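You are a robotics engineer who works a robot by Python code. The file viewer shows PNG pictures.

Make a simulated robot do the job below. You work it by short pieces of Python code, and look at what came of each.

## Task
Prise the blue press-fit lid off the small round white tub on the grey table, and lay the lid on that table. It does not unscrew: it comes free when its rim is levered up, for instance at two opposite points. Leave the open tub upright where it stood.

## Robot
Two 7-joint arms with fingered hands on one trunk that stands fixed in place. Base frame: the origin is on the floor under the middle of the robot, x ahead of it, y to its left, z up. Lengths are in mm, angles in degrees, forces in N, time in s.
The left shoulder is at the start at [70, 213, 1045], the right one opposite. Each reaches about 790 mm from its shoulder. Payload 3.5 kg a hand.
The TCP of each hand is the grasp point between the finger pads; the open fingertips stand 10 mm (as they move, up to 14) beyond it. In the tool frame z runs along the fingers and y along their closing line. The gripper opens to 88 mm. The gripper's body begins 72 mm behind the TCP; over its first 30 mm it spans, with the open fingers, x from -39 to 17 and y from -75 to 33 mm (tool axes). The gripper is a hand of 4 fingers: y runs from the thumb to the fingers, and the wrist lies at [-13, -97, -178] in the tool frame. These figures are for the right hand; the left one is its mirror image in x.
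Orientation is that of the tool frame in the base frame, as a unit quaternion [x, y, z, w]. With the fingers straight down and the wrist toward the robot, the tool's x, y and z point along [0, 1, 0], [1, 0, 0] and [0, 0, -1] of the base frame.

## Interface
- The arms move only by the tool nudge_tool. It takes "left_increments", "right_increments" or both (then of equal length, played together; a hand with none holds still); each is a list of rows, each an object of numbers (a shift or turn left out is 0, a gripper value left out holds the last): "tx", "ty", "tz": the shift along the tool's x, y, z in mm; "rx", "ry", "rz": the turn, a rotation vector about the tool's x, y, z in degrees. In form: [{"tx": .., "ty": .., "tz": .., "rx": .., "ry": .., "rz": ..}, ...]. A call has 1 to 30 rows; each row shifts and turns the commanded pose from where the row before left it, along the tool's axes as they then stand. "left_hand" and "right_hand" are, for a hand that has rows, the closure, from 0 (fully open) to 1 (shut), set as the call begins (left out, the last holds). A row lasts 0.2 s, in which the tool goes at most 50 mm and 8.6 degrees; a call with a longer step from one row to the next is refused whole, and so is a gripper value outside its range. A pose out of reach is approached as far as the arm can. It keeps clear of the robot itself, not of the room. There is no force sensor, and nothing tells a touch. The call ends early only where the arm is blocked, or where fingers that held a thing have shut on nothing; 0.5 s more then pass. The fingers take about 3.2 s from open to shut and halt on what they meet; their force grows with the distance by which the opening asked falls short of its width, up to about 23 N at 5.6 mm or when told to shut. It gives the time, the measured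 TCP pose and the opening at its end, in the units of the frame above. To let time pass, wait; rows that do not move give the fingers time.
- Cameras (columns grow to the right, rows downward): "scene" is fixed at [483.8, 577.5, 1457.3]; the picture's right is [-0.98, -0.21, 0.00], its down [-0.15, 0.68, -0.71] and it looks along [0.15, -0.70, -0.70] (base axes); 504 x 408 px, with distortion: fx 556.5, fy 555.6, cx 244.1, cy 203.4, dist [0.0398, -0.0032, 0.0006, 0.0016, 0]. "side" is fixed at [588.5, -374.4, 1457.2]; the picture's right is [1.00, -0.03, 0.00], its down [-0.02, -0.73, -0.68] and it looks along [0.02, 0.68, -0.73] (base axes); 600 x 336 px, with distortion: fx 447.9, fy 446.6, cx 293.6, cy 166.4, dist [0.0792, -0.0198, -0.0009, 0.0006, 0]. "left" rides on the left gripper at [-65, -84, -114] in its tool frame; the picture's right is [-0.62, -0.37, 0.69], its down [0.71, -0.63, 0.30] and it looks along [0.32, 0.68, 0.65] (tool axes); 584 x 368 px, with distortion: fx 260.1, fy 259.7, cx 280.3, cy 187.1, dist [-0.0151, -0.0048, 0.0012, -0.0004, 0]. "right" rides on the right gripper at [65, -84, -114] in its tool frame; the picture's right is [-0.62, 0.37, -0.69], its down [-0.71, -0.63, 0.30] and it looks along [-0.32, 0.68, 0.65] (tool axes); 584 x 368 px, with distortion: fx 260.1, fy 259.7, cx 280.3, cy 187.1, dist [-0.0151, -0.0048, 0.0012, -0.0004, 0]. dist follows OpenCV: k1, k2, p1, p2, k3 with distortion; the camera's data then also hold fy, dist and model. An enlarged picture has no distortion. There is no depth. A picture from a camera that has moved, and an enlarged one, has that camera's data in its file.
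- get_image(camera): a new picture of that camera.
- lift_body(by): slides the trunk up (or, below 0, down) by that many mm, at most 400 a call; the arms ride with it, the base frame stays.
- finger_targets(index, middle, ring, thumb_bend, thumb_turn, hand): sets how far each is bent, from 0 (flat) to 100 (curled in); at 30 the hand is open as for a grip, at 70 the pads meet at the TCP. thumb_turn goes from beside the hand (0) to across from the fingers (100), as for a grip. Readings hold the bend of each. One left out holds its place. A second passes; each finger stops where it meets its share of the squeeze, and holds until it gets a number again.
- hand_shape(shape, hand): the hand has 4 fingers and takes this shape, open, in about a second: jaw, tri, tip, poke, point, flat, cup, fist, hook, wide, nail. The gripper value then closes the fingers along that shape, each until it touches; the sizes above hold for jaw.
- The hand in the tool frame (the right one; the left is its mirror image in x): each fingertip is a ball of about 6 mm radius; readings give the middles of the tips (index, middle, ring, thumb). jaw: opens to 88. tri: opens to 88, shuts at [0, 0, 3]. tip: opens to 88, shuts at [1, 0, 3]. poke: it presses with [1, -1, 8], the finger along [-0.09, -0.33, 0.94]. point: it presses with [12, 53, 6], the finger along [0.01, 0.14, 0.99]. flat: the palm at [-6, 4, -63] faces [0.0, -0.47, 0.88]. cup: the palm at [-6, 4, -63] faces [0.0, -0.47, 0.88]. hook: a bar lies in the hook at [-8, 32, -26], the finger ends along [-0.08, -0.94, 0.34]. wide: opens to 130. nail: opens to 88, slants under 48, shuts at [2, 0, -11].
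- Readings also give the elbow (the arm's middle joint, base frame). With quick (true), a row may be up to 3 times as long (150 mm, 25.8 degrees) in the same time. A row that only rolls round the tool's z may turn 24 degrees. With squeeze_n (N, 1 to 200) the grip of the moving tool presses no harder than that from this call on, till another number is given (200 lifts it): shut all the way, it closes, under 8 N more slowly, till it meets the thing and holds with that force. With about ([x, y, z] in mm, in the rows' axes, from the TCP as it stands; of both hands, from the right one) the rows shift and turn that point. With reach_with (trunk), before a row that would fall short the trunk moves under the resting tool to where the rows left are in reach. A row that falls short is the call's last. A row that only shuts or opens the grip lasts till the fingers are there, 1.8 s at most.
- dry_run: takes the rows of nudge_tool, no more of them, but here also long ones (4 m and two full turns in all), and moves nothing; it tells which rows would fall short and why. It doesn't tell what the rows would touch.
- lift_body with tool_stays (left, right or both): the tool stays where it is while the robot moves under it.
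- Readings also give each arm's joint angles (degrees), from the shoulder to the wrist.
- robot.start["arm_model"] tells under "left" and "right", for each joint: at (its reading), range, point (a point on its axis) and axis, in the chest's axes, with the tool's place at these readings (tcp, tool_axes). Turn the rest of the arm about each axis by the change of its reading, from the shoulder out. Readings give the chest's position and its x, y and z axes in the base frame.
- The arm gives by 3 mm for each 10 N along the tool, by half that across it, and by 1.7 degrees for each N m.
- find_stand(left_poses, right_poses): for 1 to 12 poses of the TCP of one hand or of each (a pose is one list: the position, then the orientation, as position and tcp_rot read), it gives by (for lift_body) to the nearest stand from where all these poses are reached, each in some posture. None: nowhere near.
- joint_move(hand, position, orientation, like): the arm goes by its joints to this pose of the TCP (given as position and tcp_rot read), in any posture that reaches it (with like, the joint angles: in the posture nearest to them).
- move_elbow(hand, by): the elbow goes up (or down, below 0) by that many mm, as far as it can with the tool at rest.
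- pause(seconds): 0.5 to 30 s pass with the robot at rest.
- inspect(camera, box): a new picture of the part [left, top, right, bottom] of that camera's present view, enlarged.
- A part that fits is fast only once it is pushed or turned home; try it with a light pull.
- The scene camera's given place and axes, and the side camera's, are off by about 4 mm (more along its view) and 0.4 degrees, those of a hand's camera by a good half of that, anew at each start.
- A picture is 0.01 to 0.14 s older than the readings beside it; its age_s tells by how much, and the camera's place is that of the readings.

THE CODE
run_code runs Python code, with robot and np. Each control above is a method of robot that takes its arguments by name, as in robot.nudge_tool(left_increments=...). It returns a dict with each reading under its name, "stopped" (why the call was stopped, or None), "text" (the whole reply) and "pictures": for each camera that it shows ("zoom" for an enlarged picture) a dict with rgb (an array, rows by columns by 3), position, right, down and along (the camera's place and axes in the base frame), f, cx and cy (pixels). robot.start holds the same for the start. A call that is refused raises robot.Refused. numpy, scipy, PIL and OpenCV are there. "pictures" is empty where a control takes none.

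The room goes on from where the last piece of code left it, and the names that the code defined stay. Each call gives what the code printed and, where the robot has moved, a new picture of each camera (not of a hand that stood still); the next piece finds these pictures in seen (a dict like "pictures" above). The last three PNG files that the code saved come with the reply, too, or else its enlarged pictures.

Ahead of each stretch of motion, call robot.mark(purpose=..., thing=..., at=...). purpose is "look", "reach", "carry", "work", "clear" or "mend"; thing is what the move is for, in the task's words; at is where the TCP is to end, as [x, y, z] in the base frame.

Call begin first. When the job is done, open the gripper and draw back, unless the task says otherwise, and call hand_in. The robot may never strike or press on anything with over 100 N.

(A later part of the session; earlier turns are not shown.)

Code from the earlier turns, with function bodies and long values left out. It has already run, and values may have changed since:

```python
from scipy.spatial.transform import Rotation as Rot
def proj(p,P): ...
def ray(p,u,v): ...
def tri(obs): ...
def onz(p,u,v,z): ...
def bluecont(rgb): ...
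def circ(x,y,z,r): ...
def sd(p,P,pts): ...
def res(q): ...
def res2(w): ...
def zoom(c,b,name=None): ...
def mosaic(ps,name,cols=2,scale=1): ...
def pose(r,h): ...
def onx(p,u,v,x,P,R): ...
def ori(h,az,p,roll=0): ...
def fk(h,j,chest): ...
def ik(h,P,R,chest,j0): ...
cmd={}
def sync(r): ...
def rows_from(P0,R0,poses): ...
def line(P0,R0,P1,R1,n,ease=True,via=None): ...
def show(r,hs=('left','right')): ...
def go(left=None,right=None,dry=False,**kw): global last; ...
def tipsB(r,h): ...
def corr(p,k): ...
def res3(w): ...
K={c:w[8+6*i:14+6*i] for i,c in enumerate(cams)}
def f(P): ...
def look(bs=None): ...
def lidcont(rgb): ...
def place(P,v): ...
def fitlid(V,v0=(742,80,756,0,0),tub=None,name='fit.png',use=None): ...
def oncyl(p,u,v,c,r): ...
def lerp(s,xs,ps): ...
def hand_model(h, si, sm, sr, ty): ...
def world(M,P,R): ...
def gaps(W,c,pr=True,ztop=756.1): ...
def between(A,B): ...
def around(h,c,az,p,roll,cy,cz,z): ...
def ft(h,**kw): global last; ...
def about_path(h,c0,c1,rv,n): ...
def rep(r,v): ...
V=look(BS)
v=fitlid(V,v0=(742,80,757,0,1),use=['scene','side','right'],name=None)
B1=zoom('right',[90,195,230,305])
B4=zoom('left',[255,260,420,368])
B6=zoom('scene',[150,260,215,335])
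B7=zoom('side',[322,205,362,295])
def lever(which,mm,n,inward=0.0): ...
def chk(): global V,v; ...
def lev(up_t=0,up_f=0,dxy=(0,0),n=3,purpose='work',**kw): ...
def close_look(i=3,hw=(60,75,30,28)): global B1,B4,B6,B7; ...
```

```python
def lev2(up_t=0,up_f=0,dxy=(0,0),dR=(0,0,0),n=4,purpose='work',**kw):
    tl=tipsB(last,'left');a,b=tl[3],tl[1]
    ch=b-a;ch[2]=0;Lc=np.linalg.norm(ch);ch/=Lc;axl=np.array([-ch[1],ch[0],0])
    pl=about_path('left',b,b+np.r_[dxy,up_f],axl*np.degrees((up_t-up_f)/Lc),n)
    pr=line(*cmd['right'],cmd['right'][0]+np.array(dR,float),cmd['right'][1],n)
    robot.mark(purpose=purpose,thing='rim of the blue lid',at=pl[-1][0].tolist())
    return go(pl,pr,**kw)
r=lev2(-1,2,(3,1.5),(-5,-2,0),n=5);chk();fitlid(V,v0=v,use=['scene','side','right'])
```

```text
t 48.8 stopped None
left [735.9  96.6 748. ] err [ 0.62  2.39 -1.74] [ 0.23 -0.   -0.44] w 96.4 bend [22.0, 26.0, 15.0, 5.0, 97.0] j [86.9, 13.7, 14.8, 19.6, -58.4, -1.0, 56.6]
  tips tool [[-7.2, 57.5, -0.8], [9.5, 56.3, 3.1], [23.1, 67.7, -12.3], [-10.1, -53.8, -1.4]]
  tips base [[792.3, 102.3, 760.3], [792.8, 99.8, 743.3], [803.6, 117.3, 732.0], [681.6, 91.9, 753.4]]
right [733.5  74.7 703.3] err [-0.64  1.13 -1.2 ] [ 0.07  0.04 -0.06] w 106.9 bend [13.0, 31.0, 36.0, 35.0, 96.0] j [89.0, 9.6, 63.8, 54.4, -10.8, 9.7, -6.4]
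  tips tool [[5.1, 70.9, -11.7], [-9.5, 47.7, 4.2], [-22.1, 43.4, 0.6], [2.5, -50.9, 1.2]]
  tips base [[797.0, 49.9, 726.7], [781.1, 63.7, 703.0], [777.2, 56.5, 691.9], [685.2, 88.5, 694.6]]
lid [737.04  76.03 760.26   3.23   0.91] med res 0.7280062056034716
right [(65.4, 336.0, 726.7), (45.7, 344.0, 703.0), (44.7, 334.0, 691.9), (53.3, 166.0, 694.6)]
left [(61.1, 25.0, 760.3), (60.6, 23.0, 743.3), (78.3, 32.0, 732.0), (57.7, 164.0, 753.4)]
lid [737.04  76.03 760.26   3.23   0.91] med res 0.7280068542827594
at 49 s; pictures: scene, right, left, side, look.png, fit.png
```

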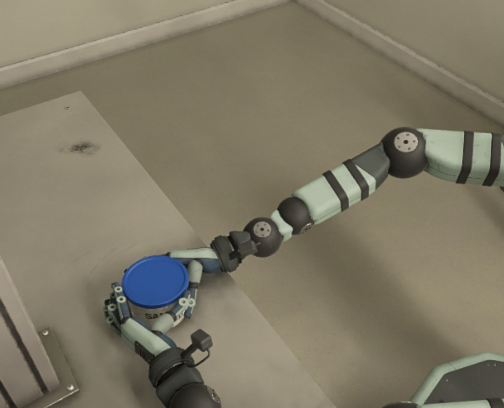

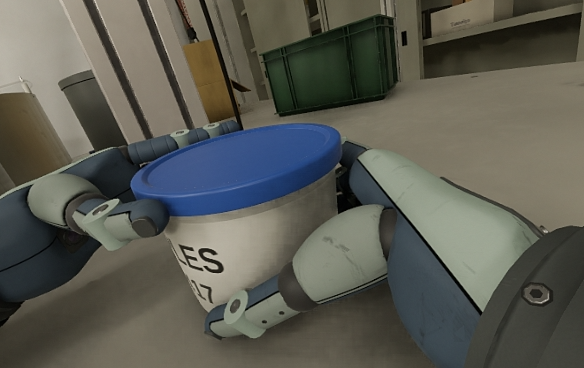

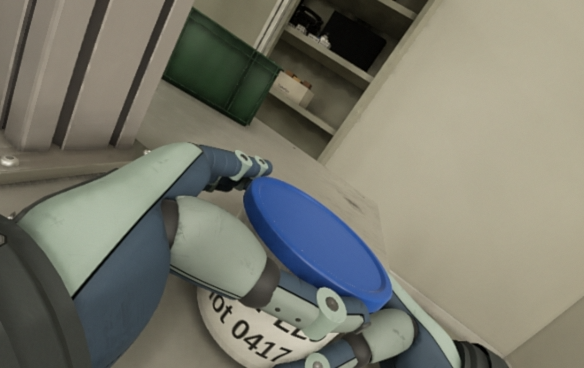

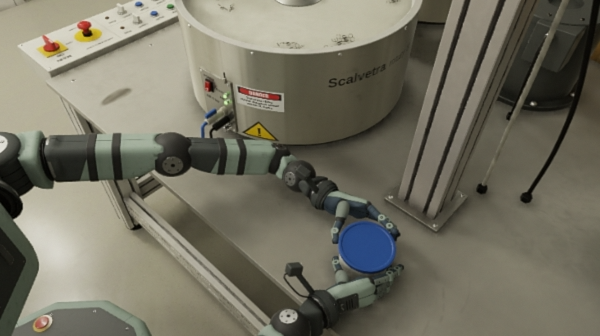

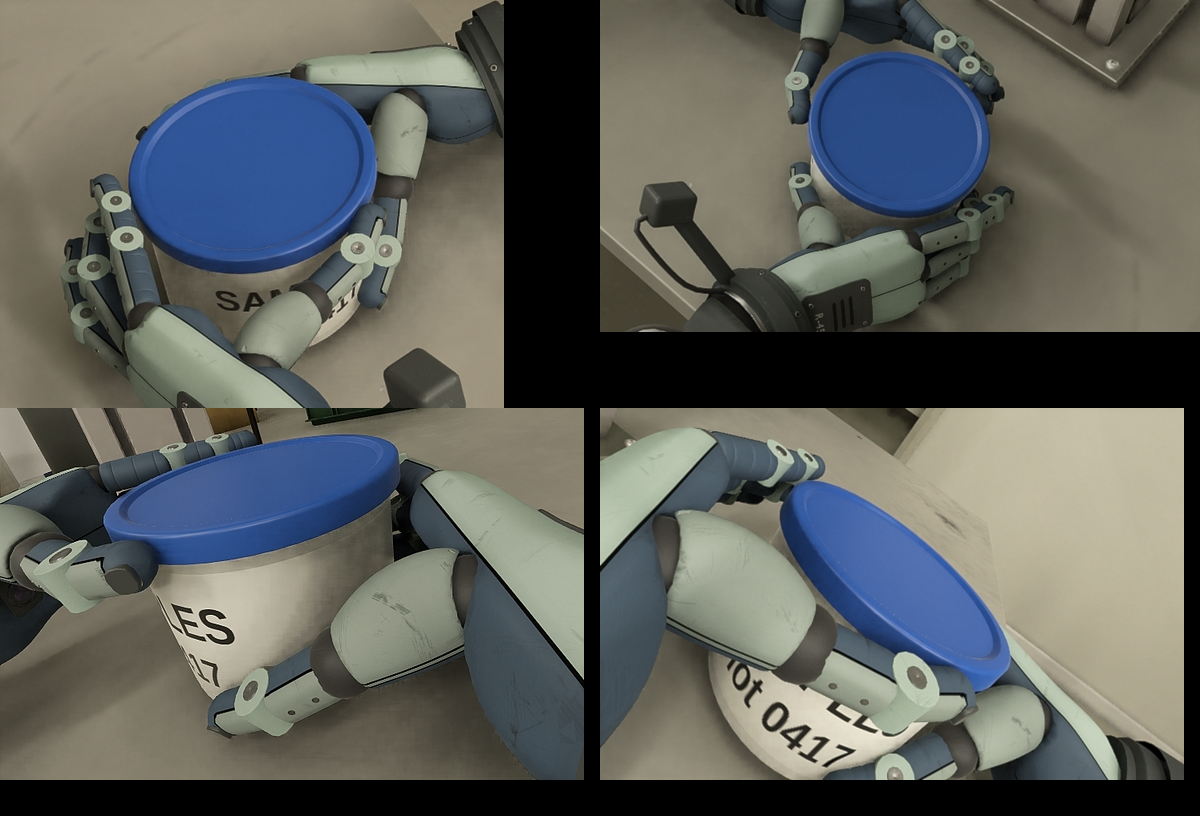

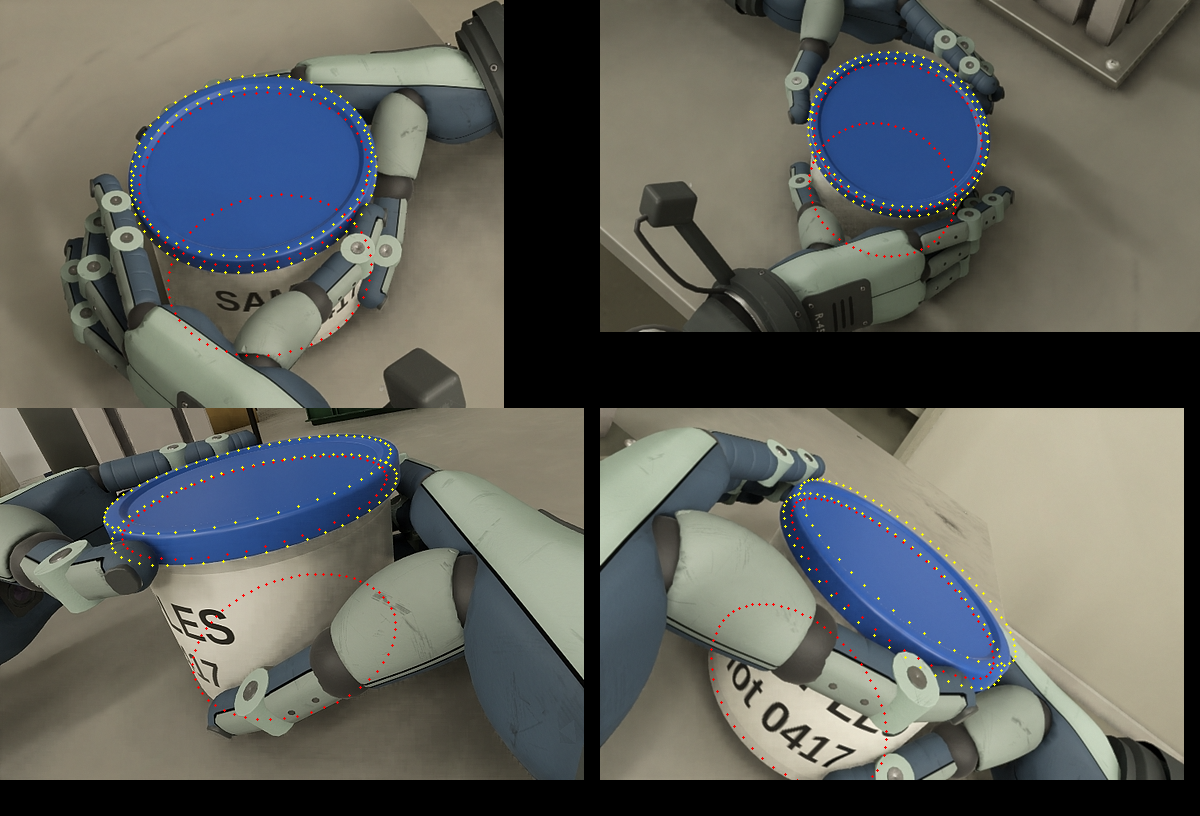

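```python
T6=place(np.array([[0,0,-76.9]]),v-[0,0,0,0,.6])[0][:2];print(T6)
for cy,cz in((-1.3,13.5),(-1.5,16)):
    PL,RL=around('left',T6,-78,3,8,cy,cz,746.5);print(cy,cz);gaps(world(hand_model('left',.2,.2,.2,-54.3),PL,RL),T6)
PL,RL=around('left',T6,-78,3,8,-1.4,15,746.5)
P0,R0=cmd['left'];pl=[(P0,R0)]+line(P0,R0,PL+[0.4,-1,0.7],RL,4)
P0,R0=cmd['right'];pr=[(P0,R0)]+line(P0,R0,P0+[0,0,-3],R0,4)
robot.mark(purpose='mend',thing='rim of the blue lid',at=PL.tolist())
r=go(pl,pr,left_hand=0.13);chk()
```

```text
[736.62  80.37]
-1.3 13.5
index   tub   7.2 az   38 z  759 | lid  -2.2 az   37 elev  -42 | table  72.4
middle  tub   3.1 az   26 z  745 | lid  -0.0 az   26 elev   20 | table  57.0
ring    tub   6.7 az   28 z  731 | lid  11.9 az   28 elev   62 | table  38.7
thumb   tub  -0.1 az  171 z  739 | lid   0.9 az  161 elev   60 | table  52.6
thenar  tub   8.9 az  134 z  744 | lid   5.8 az  134 elev   13 | table  51.9
palm    tub  21.2 az   94 z  724 | lid  19.8 az   96 elev   20 | table  32.0
flange  tub  72.0 az  124 z  732 | lid  68.9 az  124 elev    8 | table  12.4
cam     tub 105.7 az  131 z  775 | lid 100.2 az  132 elev  -13 | table  73.5
-1.5 16
index   tub   7.9 az   38 z  759 | lid  -1.2 az   37 elev  -34 | table  72.4
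middle  tub   3.9 az   28 z  745 | lid   0.8 az   28 elev   17 | table  57.0
ring    tub   7.6 az   31 z  731 | lid  12.3 az   31 elev   59 | table  38.7
thumb   tub   0.6 az  172 z  739 | lid   1.5 az  162 elev   59 | table  52.6
thenar  tub  11.0 az  133 z  744 | lid   7.7 az  133 elev   12 | table  51.9
palm    tub  23.7 az   95 z  724 | lid  22.1 az   96 elev   19 | table  32.0
flange  tub  74.2 az  124 z  732 | lid  71.2 az  124 elev    8 | table  12.4
cam     tub 107.7 az  131 z  778 | lid 102.2 az  132 elev  -13 | table  73.5
t 50.9 stopped None
left [736.3  95.1 745.4] err [ 1.03  0.77 -1.8 ] [ 0.01  0.26 -0.18] w 113.9 bend [21.0, 22.0, 19.0, 0.0, 100.0] j [96.5, 13.9, 9.3, 42.1, -55.8, 14.7, 46.4]
  tips tool [[-4.7, 62.4, -6.2], [8.4, 61.3, -4.9], [23.4, 63.4, -8.1], [0.0, -63.3, -5.7]]
  tips base [[794.9, 113.4, 758.8], [795.7, 113.0, 745.6], [798.9, 117.7, 731.2], [673.7, 87.8, 737.2]]
right [733.6  73.7 699.7] err [-0.54  0.13 -1.8 ] [ 0.24 -0.02  0.03] w 107.4 bend [13.0, 31.0, 36.0, 36.0, 96.0] j [88.6, 9.6, 63.6, 54.4, -11.4, 9.7, -6.6]
  tips tool [[5.1, 70.9, -11.7], [-10.6, 48.2, 5.4], [-22.1, 43.4, 0.6], [2.5, -50.9, 1.2]]
  tips base [[797.1, 49.0, 723.1], [782.1, 63.3, 698.1], [777.4, 55.6, 688.3], [685.3, 87.5, 691.0]]
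lid [734.59  78.88 756.53   1.3    0.11] med res 0.5228343773014771
right [(69.3, 334.0, 723.1), (50.0, 342.0, 698.1), (48.7, 331.0, 688.3), (50.0, 170.0, 691.0)]
left [(69.5, 30.0, 758.8), (70.0, 29.0, 745.6), (75.1, 31.0, 731.2), (61.5, 172.0, 737.2)]
at 51 s; pictures: scene, left, side, look.png
```

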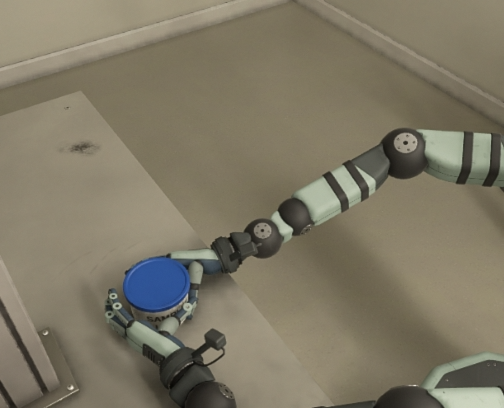

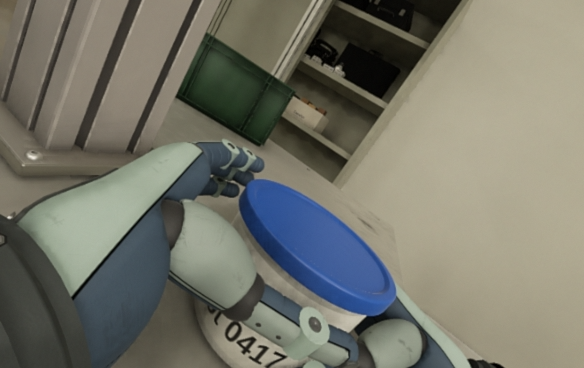

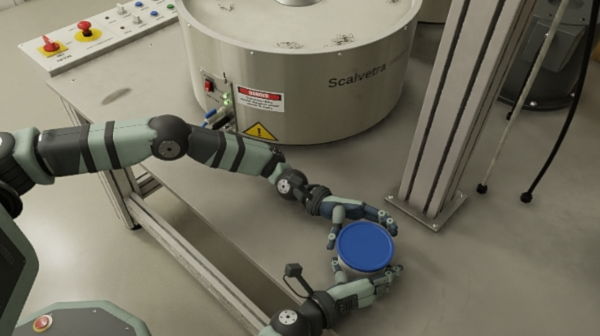

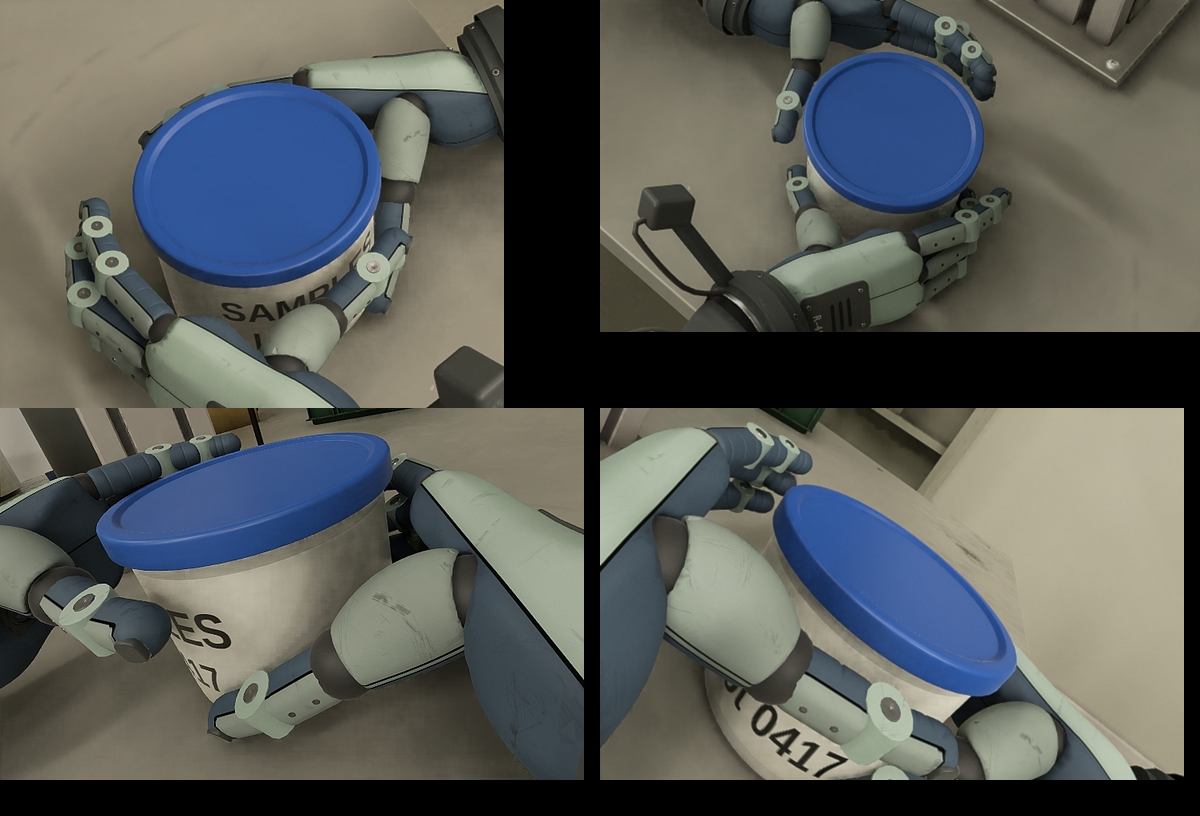

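```python
robot.mark(purpose='reach',thing='rim of the blue lid',at=(cmd['left'][0]+[-3,-1.5,2.5]).tolist())
r=ft('right',middle=42,ring=44)
r=lev(2,2.5,(-3,-1.5),n=3,purpose='reach',left_hand=0.275);chk();close_look(3)
```

```text
t 52.2 stopped None
left [736.3  95.  745.3] err [ 1.03  0.67 -1.9 ] [ 0.01  0.26 -0.18] w 113.9 bend [21.0, 22.0, 19.0, 0.0, 100.0] j [96.5, 13.9, 9.3, 42.0, -55.8, 14.7, 46.4]
  tips tool [[-4.7, 62.4, -6.2], [8.4, 61.3, -4.9], [23.4, 63.4, -8.1], [0.0, -63.3, -5.7]]
  tips base [[794.9, 113.3, 758.7], [795.7, 112.9, 745.5], [798.9, 117.6, 731.1], [673.7, 87.7, 737.1]]
right [733.   73.9 700.6] err [-1.14  0.33 -0.9 ] [0.12 0.02 0.13] w 110.7 bend [13.0, 35.0, 41.0, 38.0, 96.0] j [88.7, 9.7, 63.6, 54.7, -11.4, 9.9, -6.6]
  tips tool [[5.1, 70.9, -11.7], [-10.1, 44.3, 3.6], [-23.2, 37.1, -0.2], [2.6, -54.9, -0.8]]
  tips base [[796.5, 49.3, 724.0], [777.2, 63.1, 699.3], [770.7, 56.2, 687.2], [680.3, 86.7, 691.9]]
t 53.3 stopped None
left [731.9  94.  748.4] err [-0.37  1.17 -1.05] [ 0.11  0.14 -0.06] w 98.6 bend [28.0, 28.0, 28.0, 2.0, 99.0] j [97.4, 14.0, 9.0, 43.8, -56.2, 15.5, 45.4]
  tips tool [[-5.1, 53.5, 1.3], [9.9, 53.2, 1.0], [22.5, 53.4, -2.1], [0.4, -57.8, -3.6]]
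  tips base [[783.4, 103.3, 760.9], [784.9, 104.7, 746.1], [786.0, 108.8, 733.8], [675.2, 85.7, 740.0]]
right [733.5  73.8 700.2] err [-0.64  0.23 -1.3 ] [ 0.23  0.08 -0.01] w 112.4 bend [13.0, 37.0, 43.0, 38.0, 95.0] j [88.7, 9.7, 63.6, 54.6, -11.3, 9.9, -6.6]
  tips tool [[5.1, 70.9, -11.7], [-9.7, 43.3, 4.2], [-22.4, 35.8, -0.2], [3.4, -55.8, -0.9]]
  tips base [[797.0, 49.0, 723.5], [776.9, 63.8, 698.8], [769.8, 56.6, 687.1], [679.8, 87.2, 692.2]]
lid [729.92  78.84 757.35   2.07   0.96] med res 0.5999425503231544
right [(73.4, 336.0, 723.5), (49.3, 342.0, 698.8), (45.7, 331.0, 687.1), (50.8, 171.0, 692.2)]
left [(58.7, 25.0, 760.9), (60.8, 25.0, 746.1), (63.6, 28.0, 733.8), (55.2, 173.0, 740.0)]
at 53 s; pictures: scene, right, left, side, look.png, close.png
```

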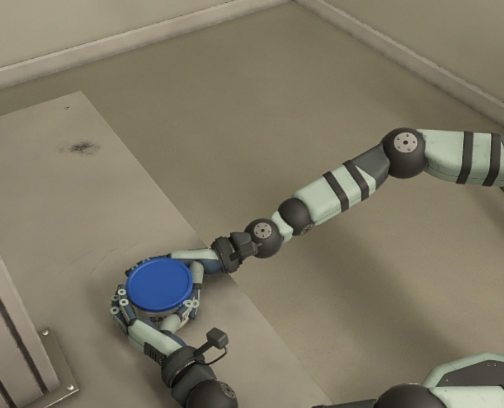

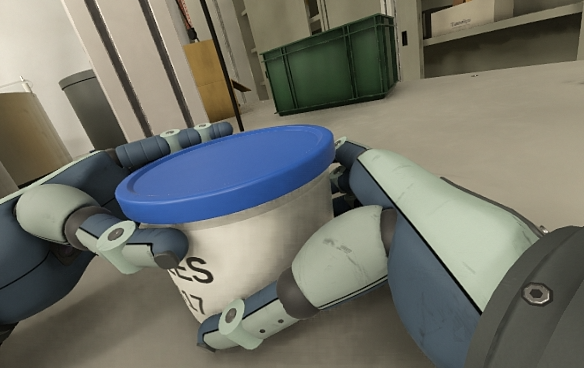

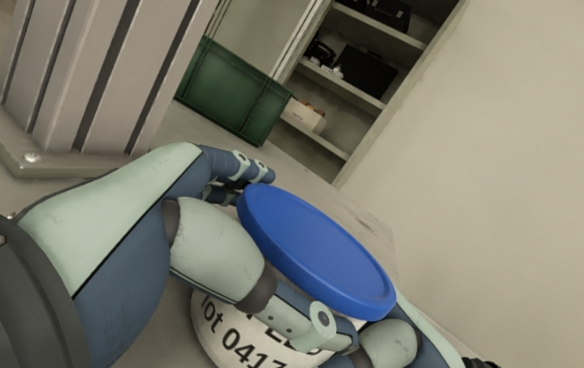

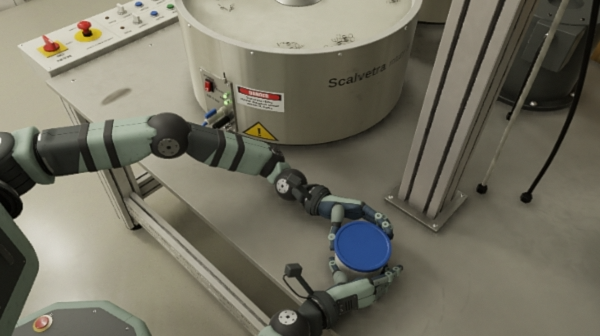

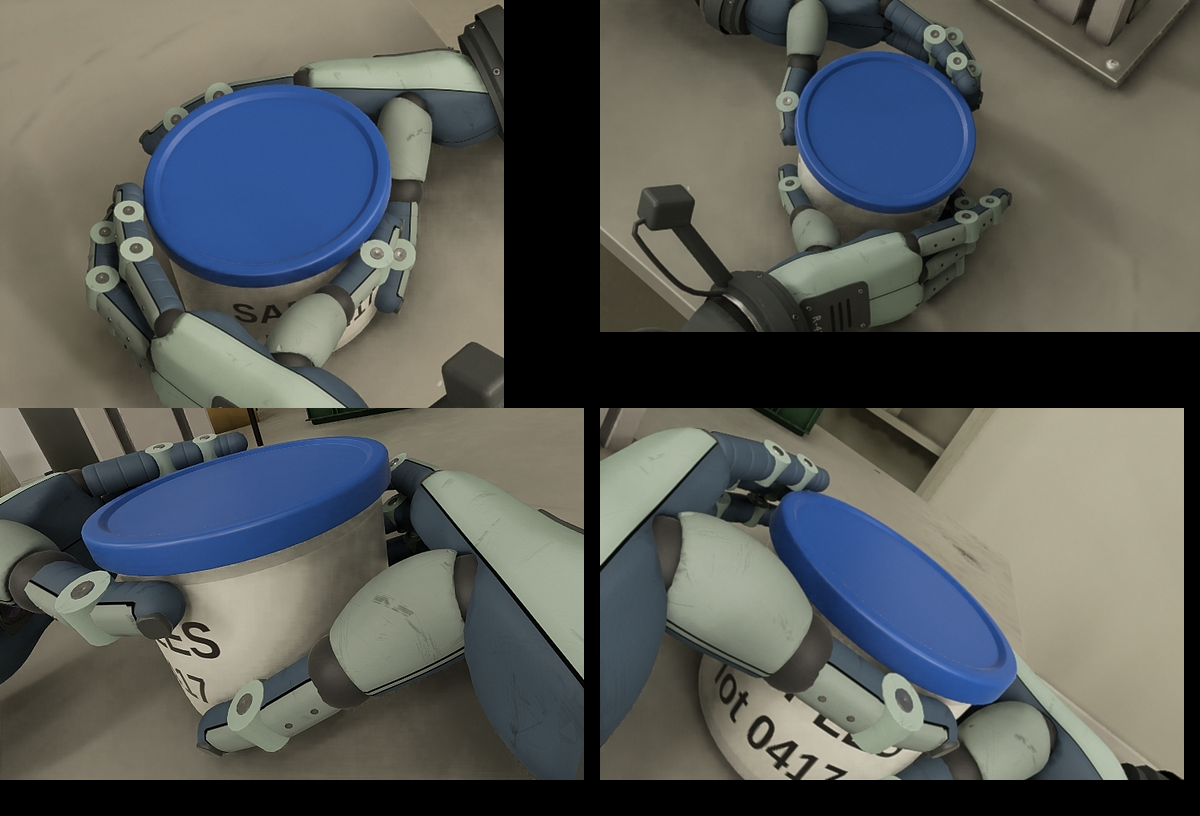

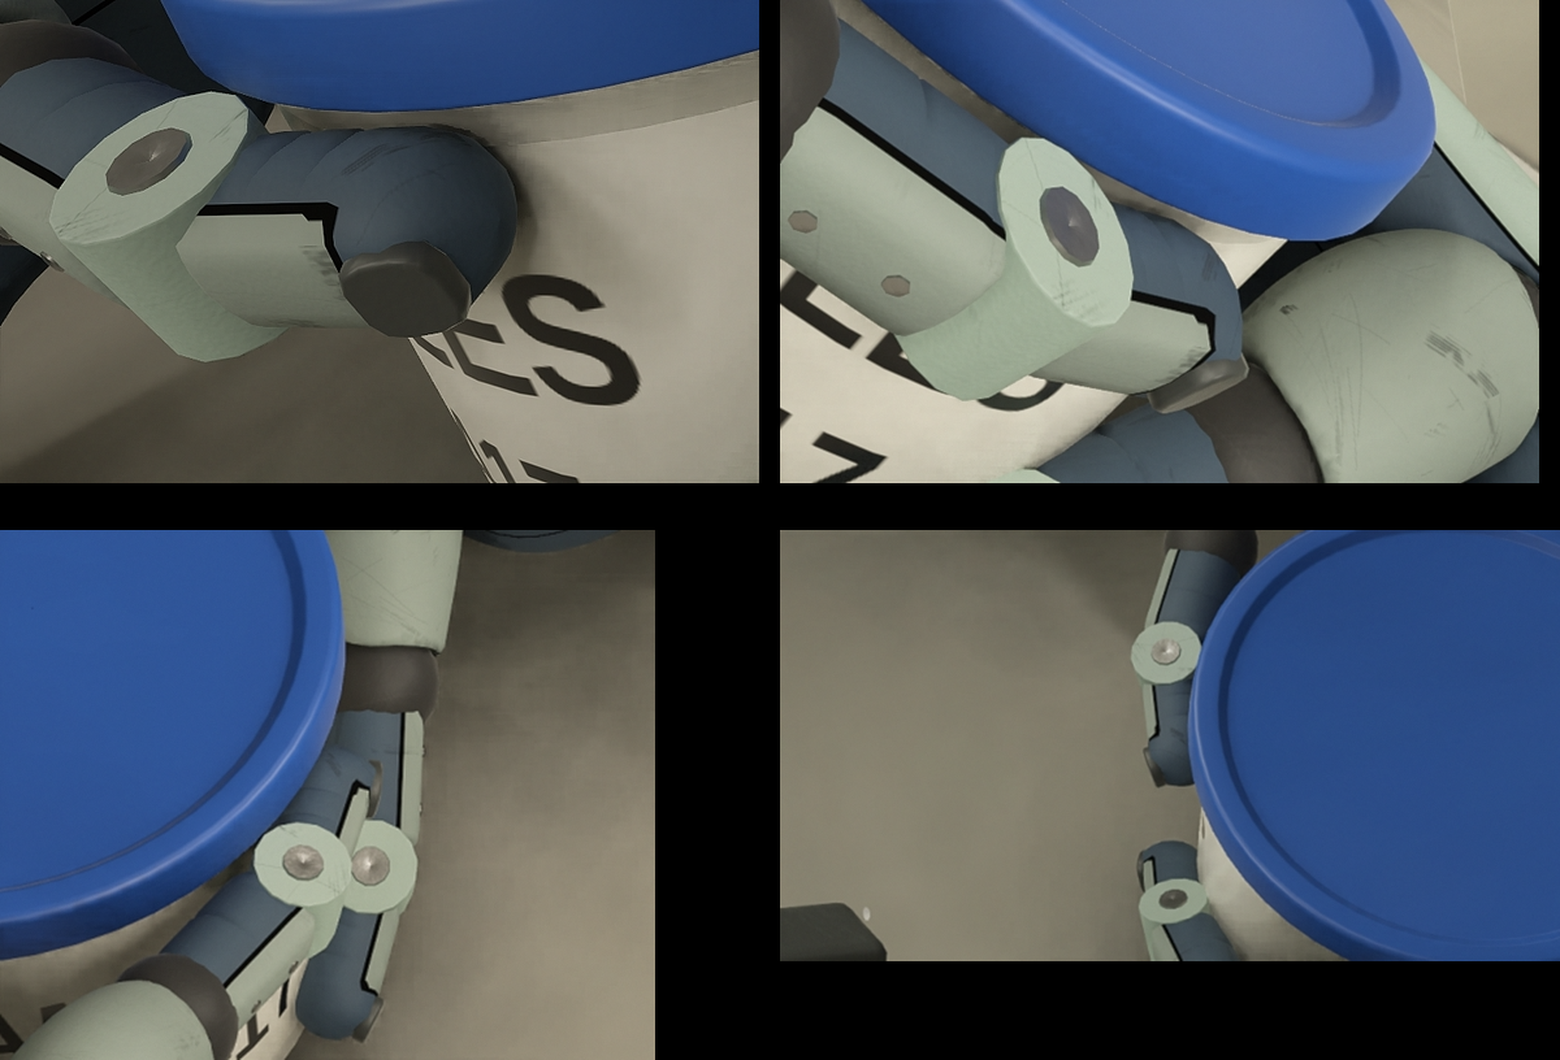

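```python
r=lev(6,-2,(-1.5,0),n=4);chk();close_look(3)
```

```text
t 54.6 stopped None
left [733.   94.  749.6] err [ 1.86  1.1  -1.71] [ 0.18 -0.17 -0.09] w 97.6 bend [27.0, 28.0, 28.0, 16.0, 97.0] j [100.1, 14.2, 8.8, 47.7, -54.4, 14.1, 47.5]
  tips tool [[-5.7, 54.6, -1.1], [8.9, 53.5, 2.1], [22.5, 53.4, -2.1], [0.5, -54.9, -1.4]]
  tips base [[785.7, 105.9, 759.5], [786.2, 103.6, 744.6], [786.1, 108.6, 731.3], [679.2, 84.1, 745.0]]
right [733.   74.3 700.4] err [-1.14  0.73 -1.1 ] [0.19 0.21 0.28] w 110.3 bend [13.0, 36.0, 43.0, 38.0, 95.0] j [88.8, 9.7, 63.7, 54.6, -11.2, 9.9, -6.5]
  tips tool [[5.1, 70.9, -11.7], [-9.7, 43.3, 4.2], [-23.1, 35.8, 0.3], [5.7, -54.3, 0.7]]
  tips base [[796.7, 49.9, 723.6], [776.5, 64.5, 698.9], [769.6, 57.5, 686.5], [680.9, 89.4, 694.3]]
lid [731.6   79.81 759.77   2.91   2.78] med res 0.8614848103660346
right [(71.6, 335.0, 723.6), (47.4, 341.0, 698.9), (44.1, 330.0, 686.5), (51.6, 169.0, 694.3)]
left [(60.0, 26.0, 759.5), (59.5, 24.0, 744.6), (61.6, 28.0, 731.3), (52.6, 175.0, 745.0)]
at 55 s; pictures: scene, left, side, look.png, close.png
```

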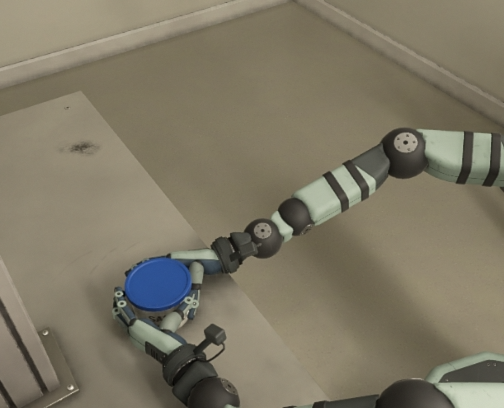

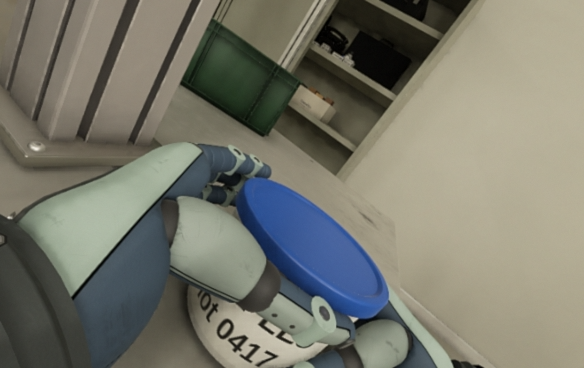

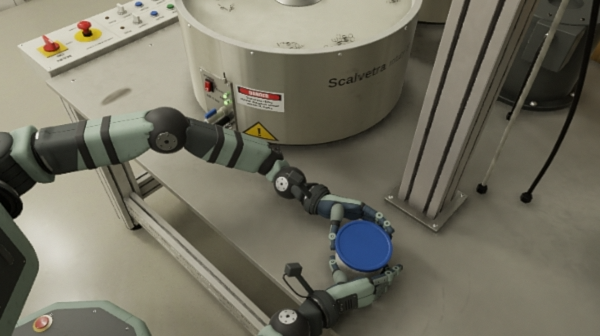

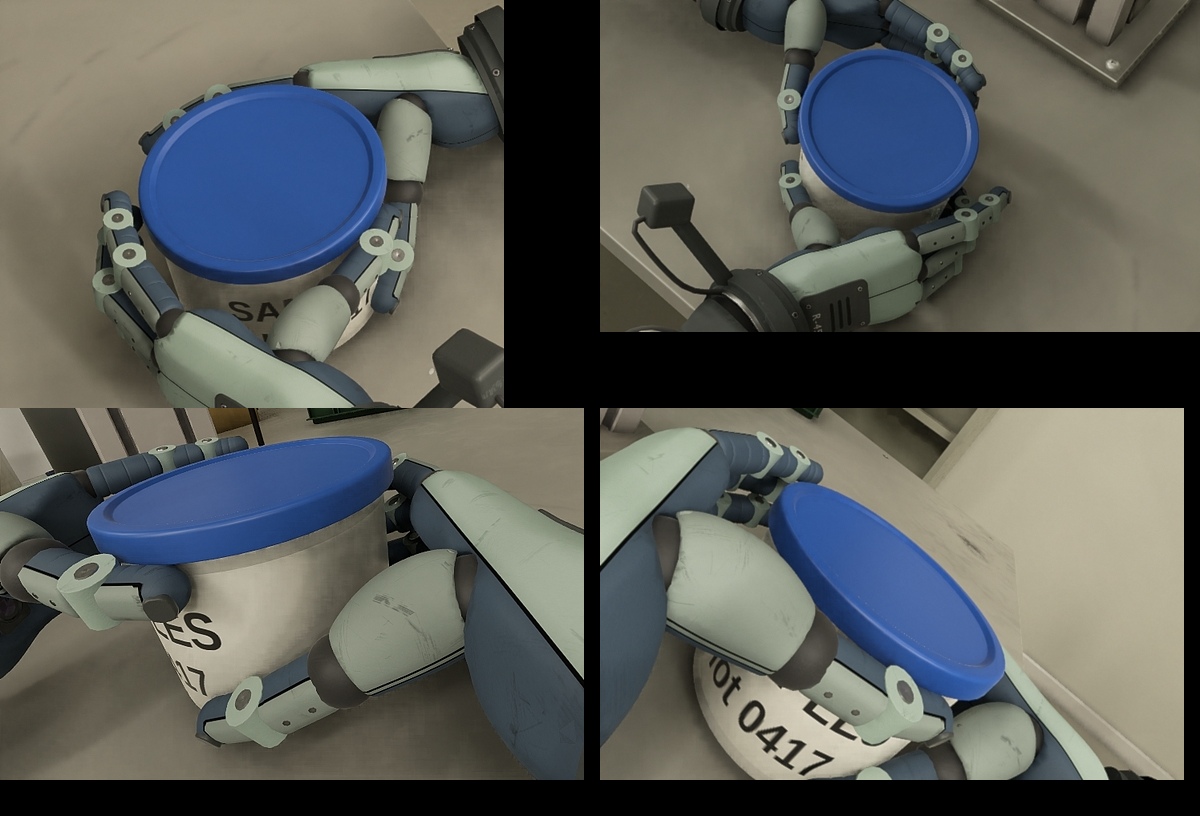

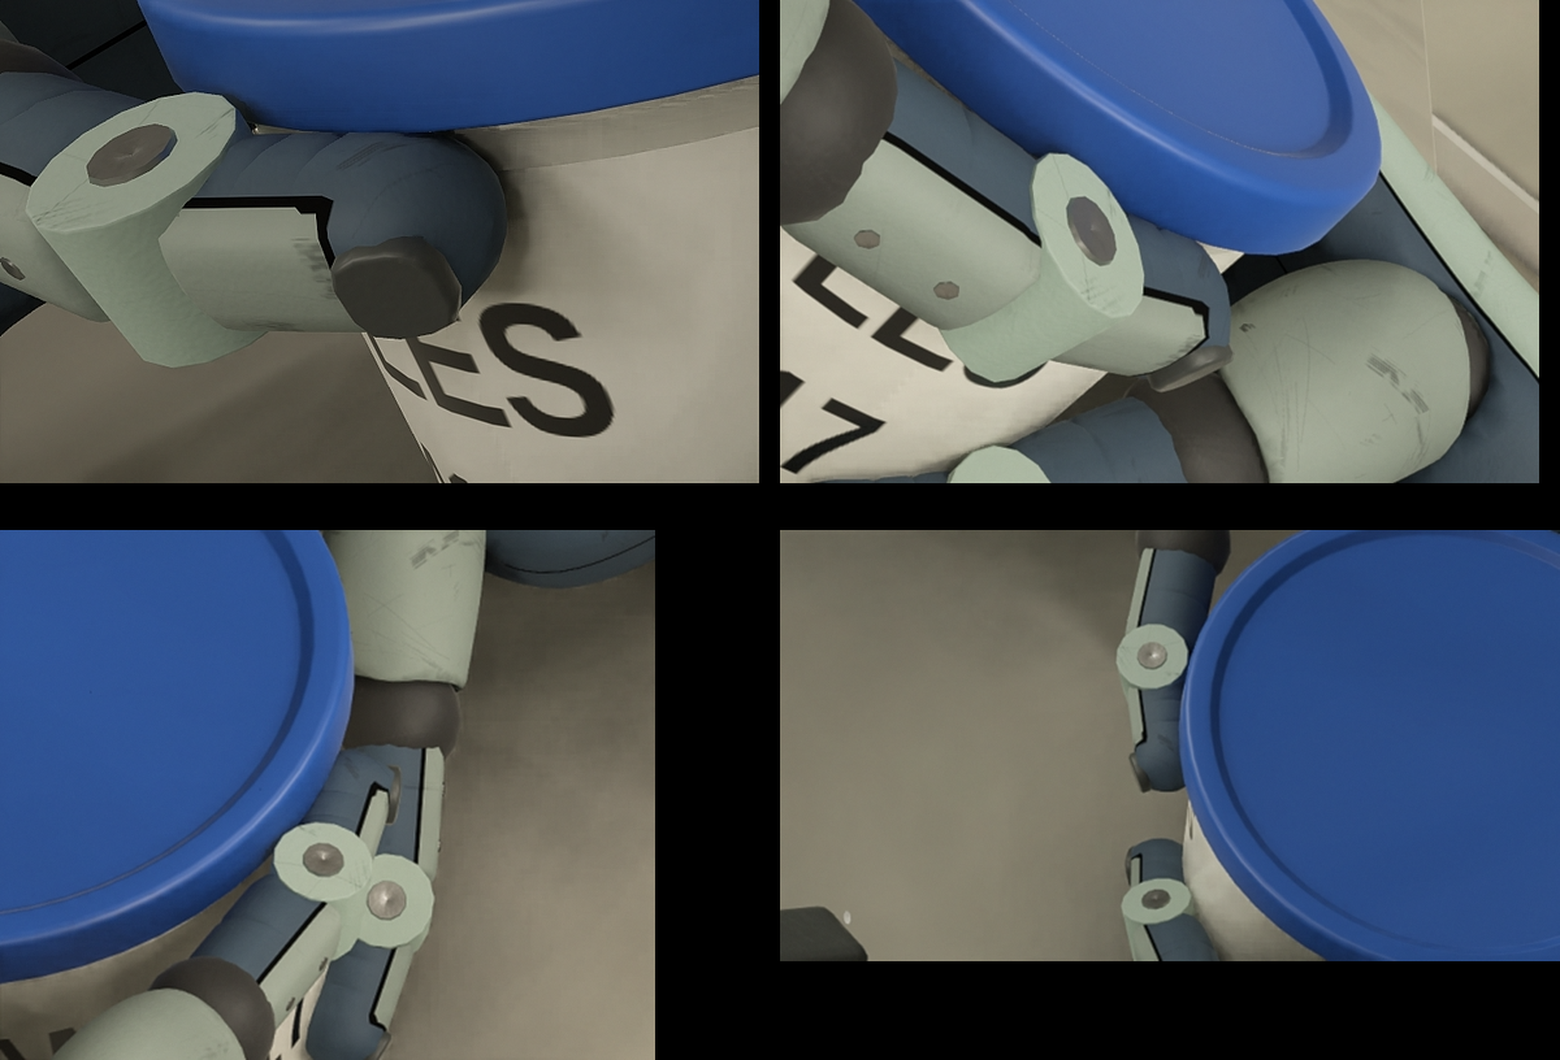

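```python
def intub(W,v):
    Rv=Rot.from_rotvec(np.radians([v[3],v[4]-0.5,0])).inv()
    return {n:(Rv.apply(p-v[:3])+[0,0,756.7],r_) for n,(p,r_) in W.items()}
print('right');gaps(intub(world(hand_model('right',0,0,0,-54.3),*pose(last,'right')),v),np.zeros(2))
print('left');gaps(intub(world(hand_model('left',.22,.18,.17,-55),*pose(last,'left')),v),np.zeros(2));
```

```text
right
index   tub  -6.2 az  319 z  720 | lid   9.3 az  282 elev   55 | table  27.9
middle  tub   4.4 az  339 z  701 | lid  26.0 az  289 elev   54 | table  15.2
ring    tub   9.9 az  332 z  690 | lid  43.3 az  289 elev   60 | table   4.0
thumb   tub  -4.2 az  184 z  687 | lid  35.3 az  221 elev   81 | table  -1.8
thenar  tub   2.4 az  221 z  705 | lid  24.5 az  232 elev   64 | table  15.4
palm    tub  16.7 az  263 z  712 | lid  30.6 az  263 elev   57 | table   8.2
flange  tub  63.7 az  231 z  720 | lid  62.7 az  231 elev   16 | table   4.3
cam     tub  80.9 az  210 z  777 | lid  75.1 az  209 elev  -14 | table  59.5
left
index   tub   7.4 az   38 z  756 | lid   0.7 az   36 elev    0 | table  68.5
middle  tub   5.8 az   24 z  742 | lid   3.3 az   24 elev   30 | table  51.9
ring    tub   8.4 az   26 z  729 | lid  15.1 az   26 elev   61 | table  33.6
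thumb   tub  -2.6 az  171 z  740 | lid  -0.3 az  159 elev   75 | table  53.8
thenar  tub   6.8 az  132 z  742 | lid   4.1 az  132 elev   22 | table  49.2
palm    tub  20.0 az   92 z  720 | lid  20.9 az   94 elev   28 | table  27.6
flange  tub  69.9 az  123 z  726 | lid  67.6 az  123 elev   11 | table   5.8
cam     tub 103.5 az  130 z  774 | lid  98.2 az  131 elev  -11 | table  68.4
at 55 s; pictures: none, as the robot has not moved
```

```python
r=lev(-1,7.5,(0,0),n=3,purpose='reach')
r=ft('left',index=37,middle=31);chk();close_look(0)
```

```text
t 55.7 stopped None
left [730.1  93.4 753.4] err [-0.7   0.56 -1.01] [ 0.14  0.39 -0.05] w 94.4 bend [30.0, 29.0, 32.0, 37.0, 97.0] j [99.1, 14.1, 8.5, 46.4, -56.3, 16.0, 44.3]
  tips tool [[-5.1, 52.0, 0.3], [9.7, 52.4, 0.7], [23.2, 48.0, 0.0], [-1.0, -53.0, 0.1]]
  tips base [[779.9, 103.3, 765.9], [782.2, 104.2, 751.3], [779.6, 105.2, 737.4], [678.7, 82.4, 746.8]]
right [734.   75.1 701.3] err [-0.14  1.53 -0.2 ] [0.17 0.05 0.06] w 110.0 bend [13.0, 36.0, 43.0, 38.0, 94.0] j [88.7, 9.6, 63.7, 54.5, -11.3, 9.9, -6.5]
  tips tool [[5.1, 70.9, -11.7], [-8.8, 43.9, 4.3], [-22.6, 36.0, -0.1], [6.2, -52.9, 0.5]]
  tips base [[797.5, 50.4, 724.7], [777.9, 65.4, 700.8], [770.6, 57.9, 688.1], [683.2, 90.1, 695.9]]
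t 57.0 stopped None
left [731.5  93.3 753.5] err [ 0.7   0.46 -0.91] [0.22 0.11 0.  ] w 88.0 bend [32.0, 31.0, 32.0, 36.0, 97.0] j [99.0, 14.2, 8.6, 46.0, -56.3, 16.0, 44.4]
  tips tool [[-4.9, 48.5, 1.0], [10.0, 49.8, 1.6], [23.2, 48.0, 0.0], [0.4, -54.3, 0.2]]
  tips base [[778.0, 101.8, 765.5], [781.4, 102.8, 750.9], [781.0, 105.1, 737.7], [679.1, 82.0, 745.0]]
right [732.6  73.9 701. ] err [-1.54  0.33 -0.5 ] [ 0.25 -0.03  0.32] w 110.5 bend [13.0, 36.0, 43.0, 38.0, 94.0] j [88.7, 9.8, 63.6, 54.7, -11.4, 9.9, -6.6]
  tips tool [[5.1, 70.9, -11.7], [-8.8, 43.9, 4.3], [-22.6, 36.0, -0.1], [5.6, -54.2, -0.7]]
  tips base [[796.2, 49.5, 724.4], [776.6, 64.4, 700.6], [769.3, 56.9, 687.8], [680.2, 87.7, 695.1]]
lid [730.3   75.58 761.02   6.     1.93] med res 0.9609590825416319
right [(70.9, 338.0, 724.4), (47.6, 346.0, 700.6), (43.2, 334.0, 687.8), (51.5, 166.0, 695.1)]
left [(54.4, 29.0, 765.5), (57.9, 28.0, 750.9), (58.7, 30.0, 737.7), (51.6, 173.0, 745.0)]
at 57 s; pictures: scene, left, side, look.png, close.png
```

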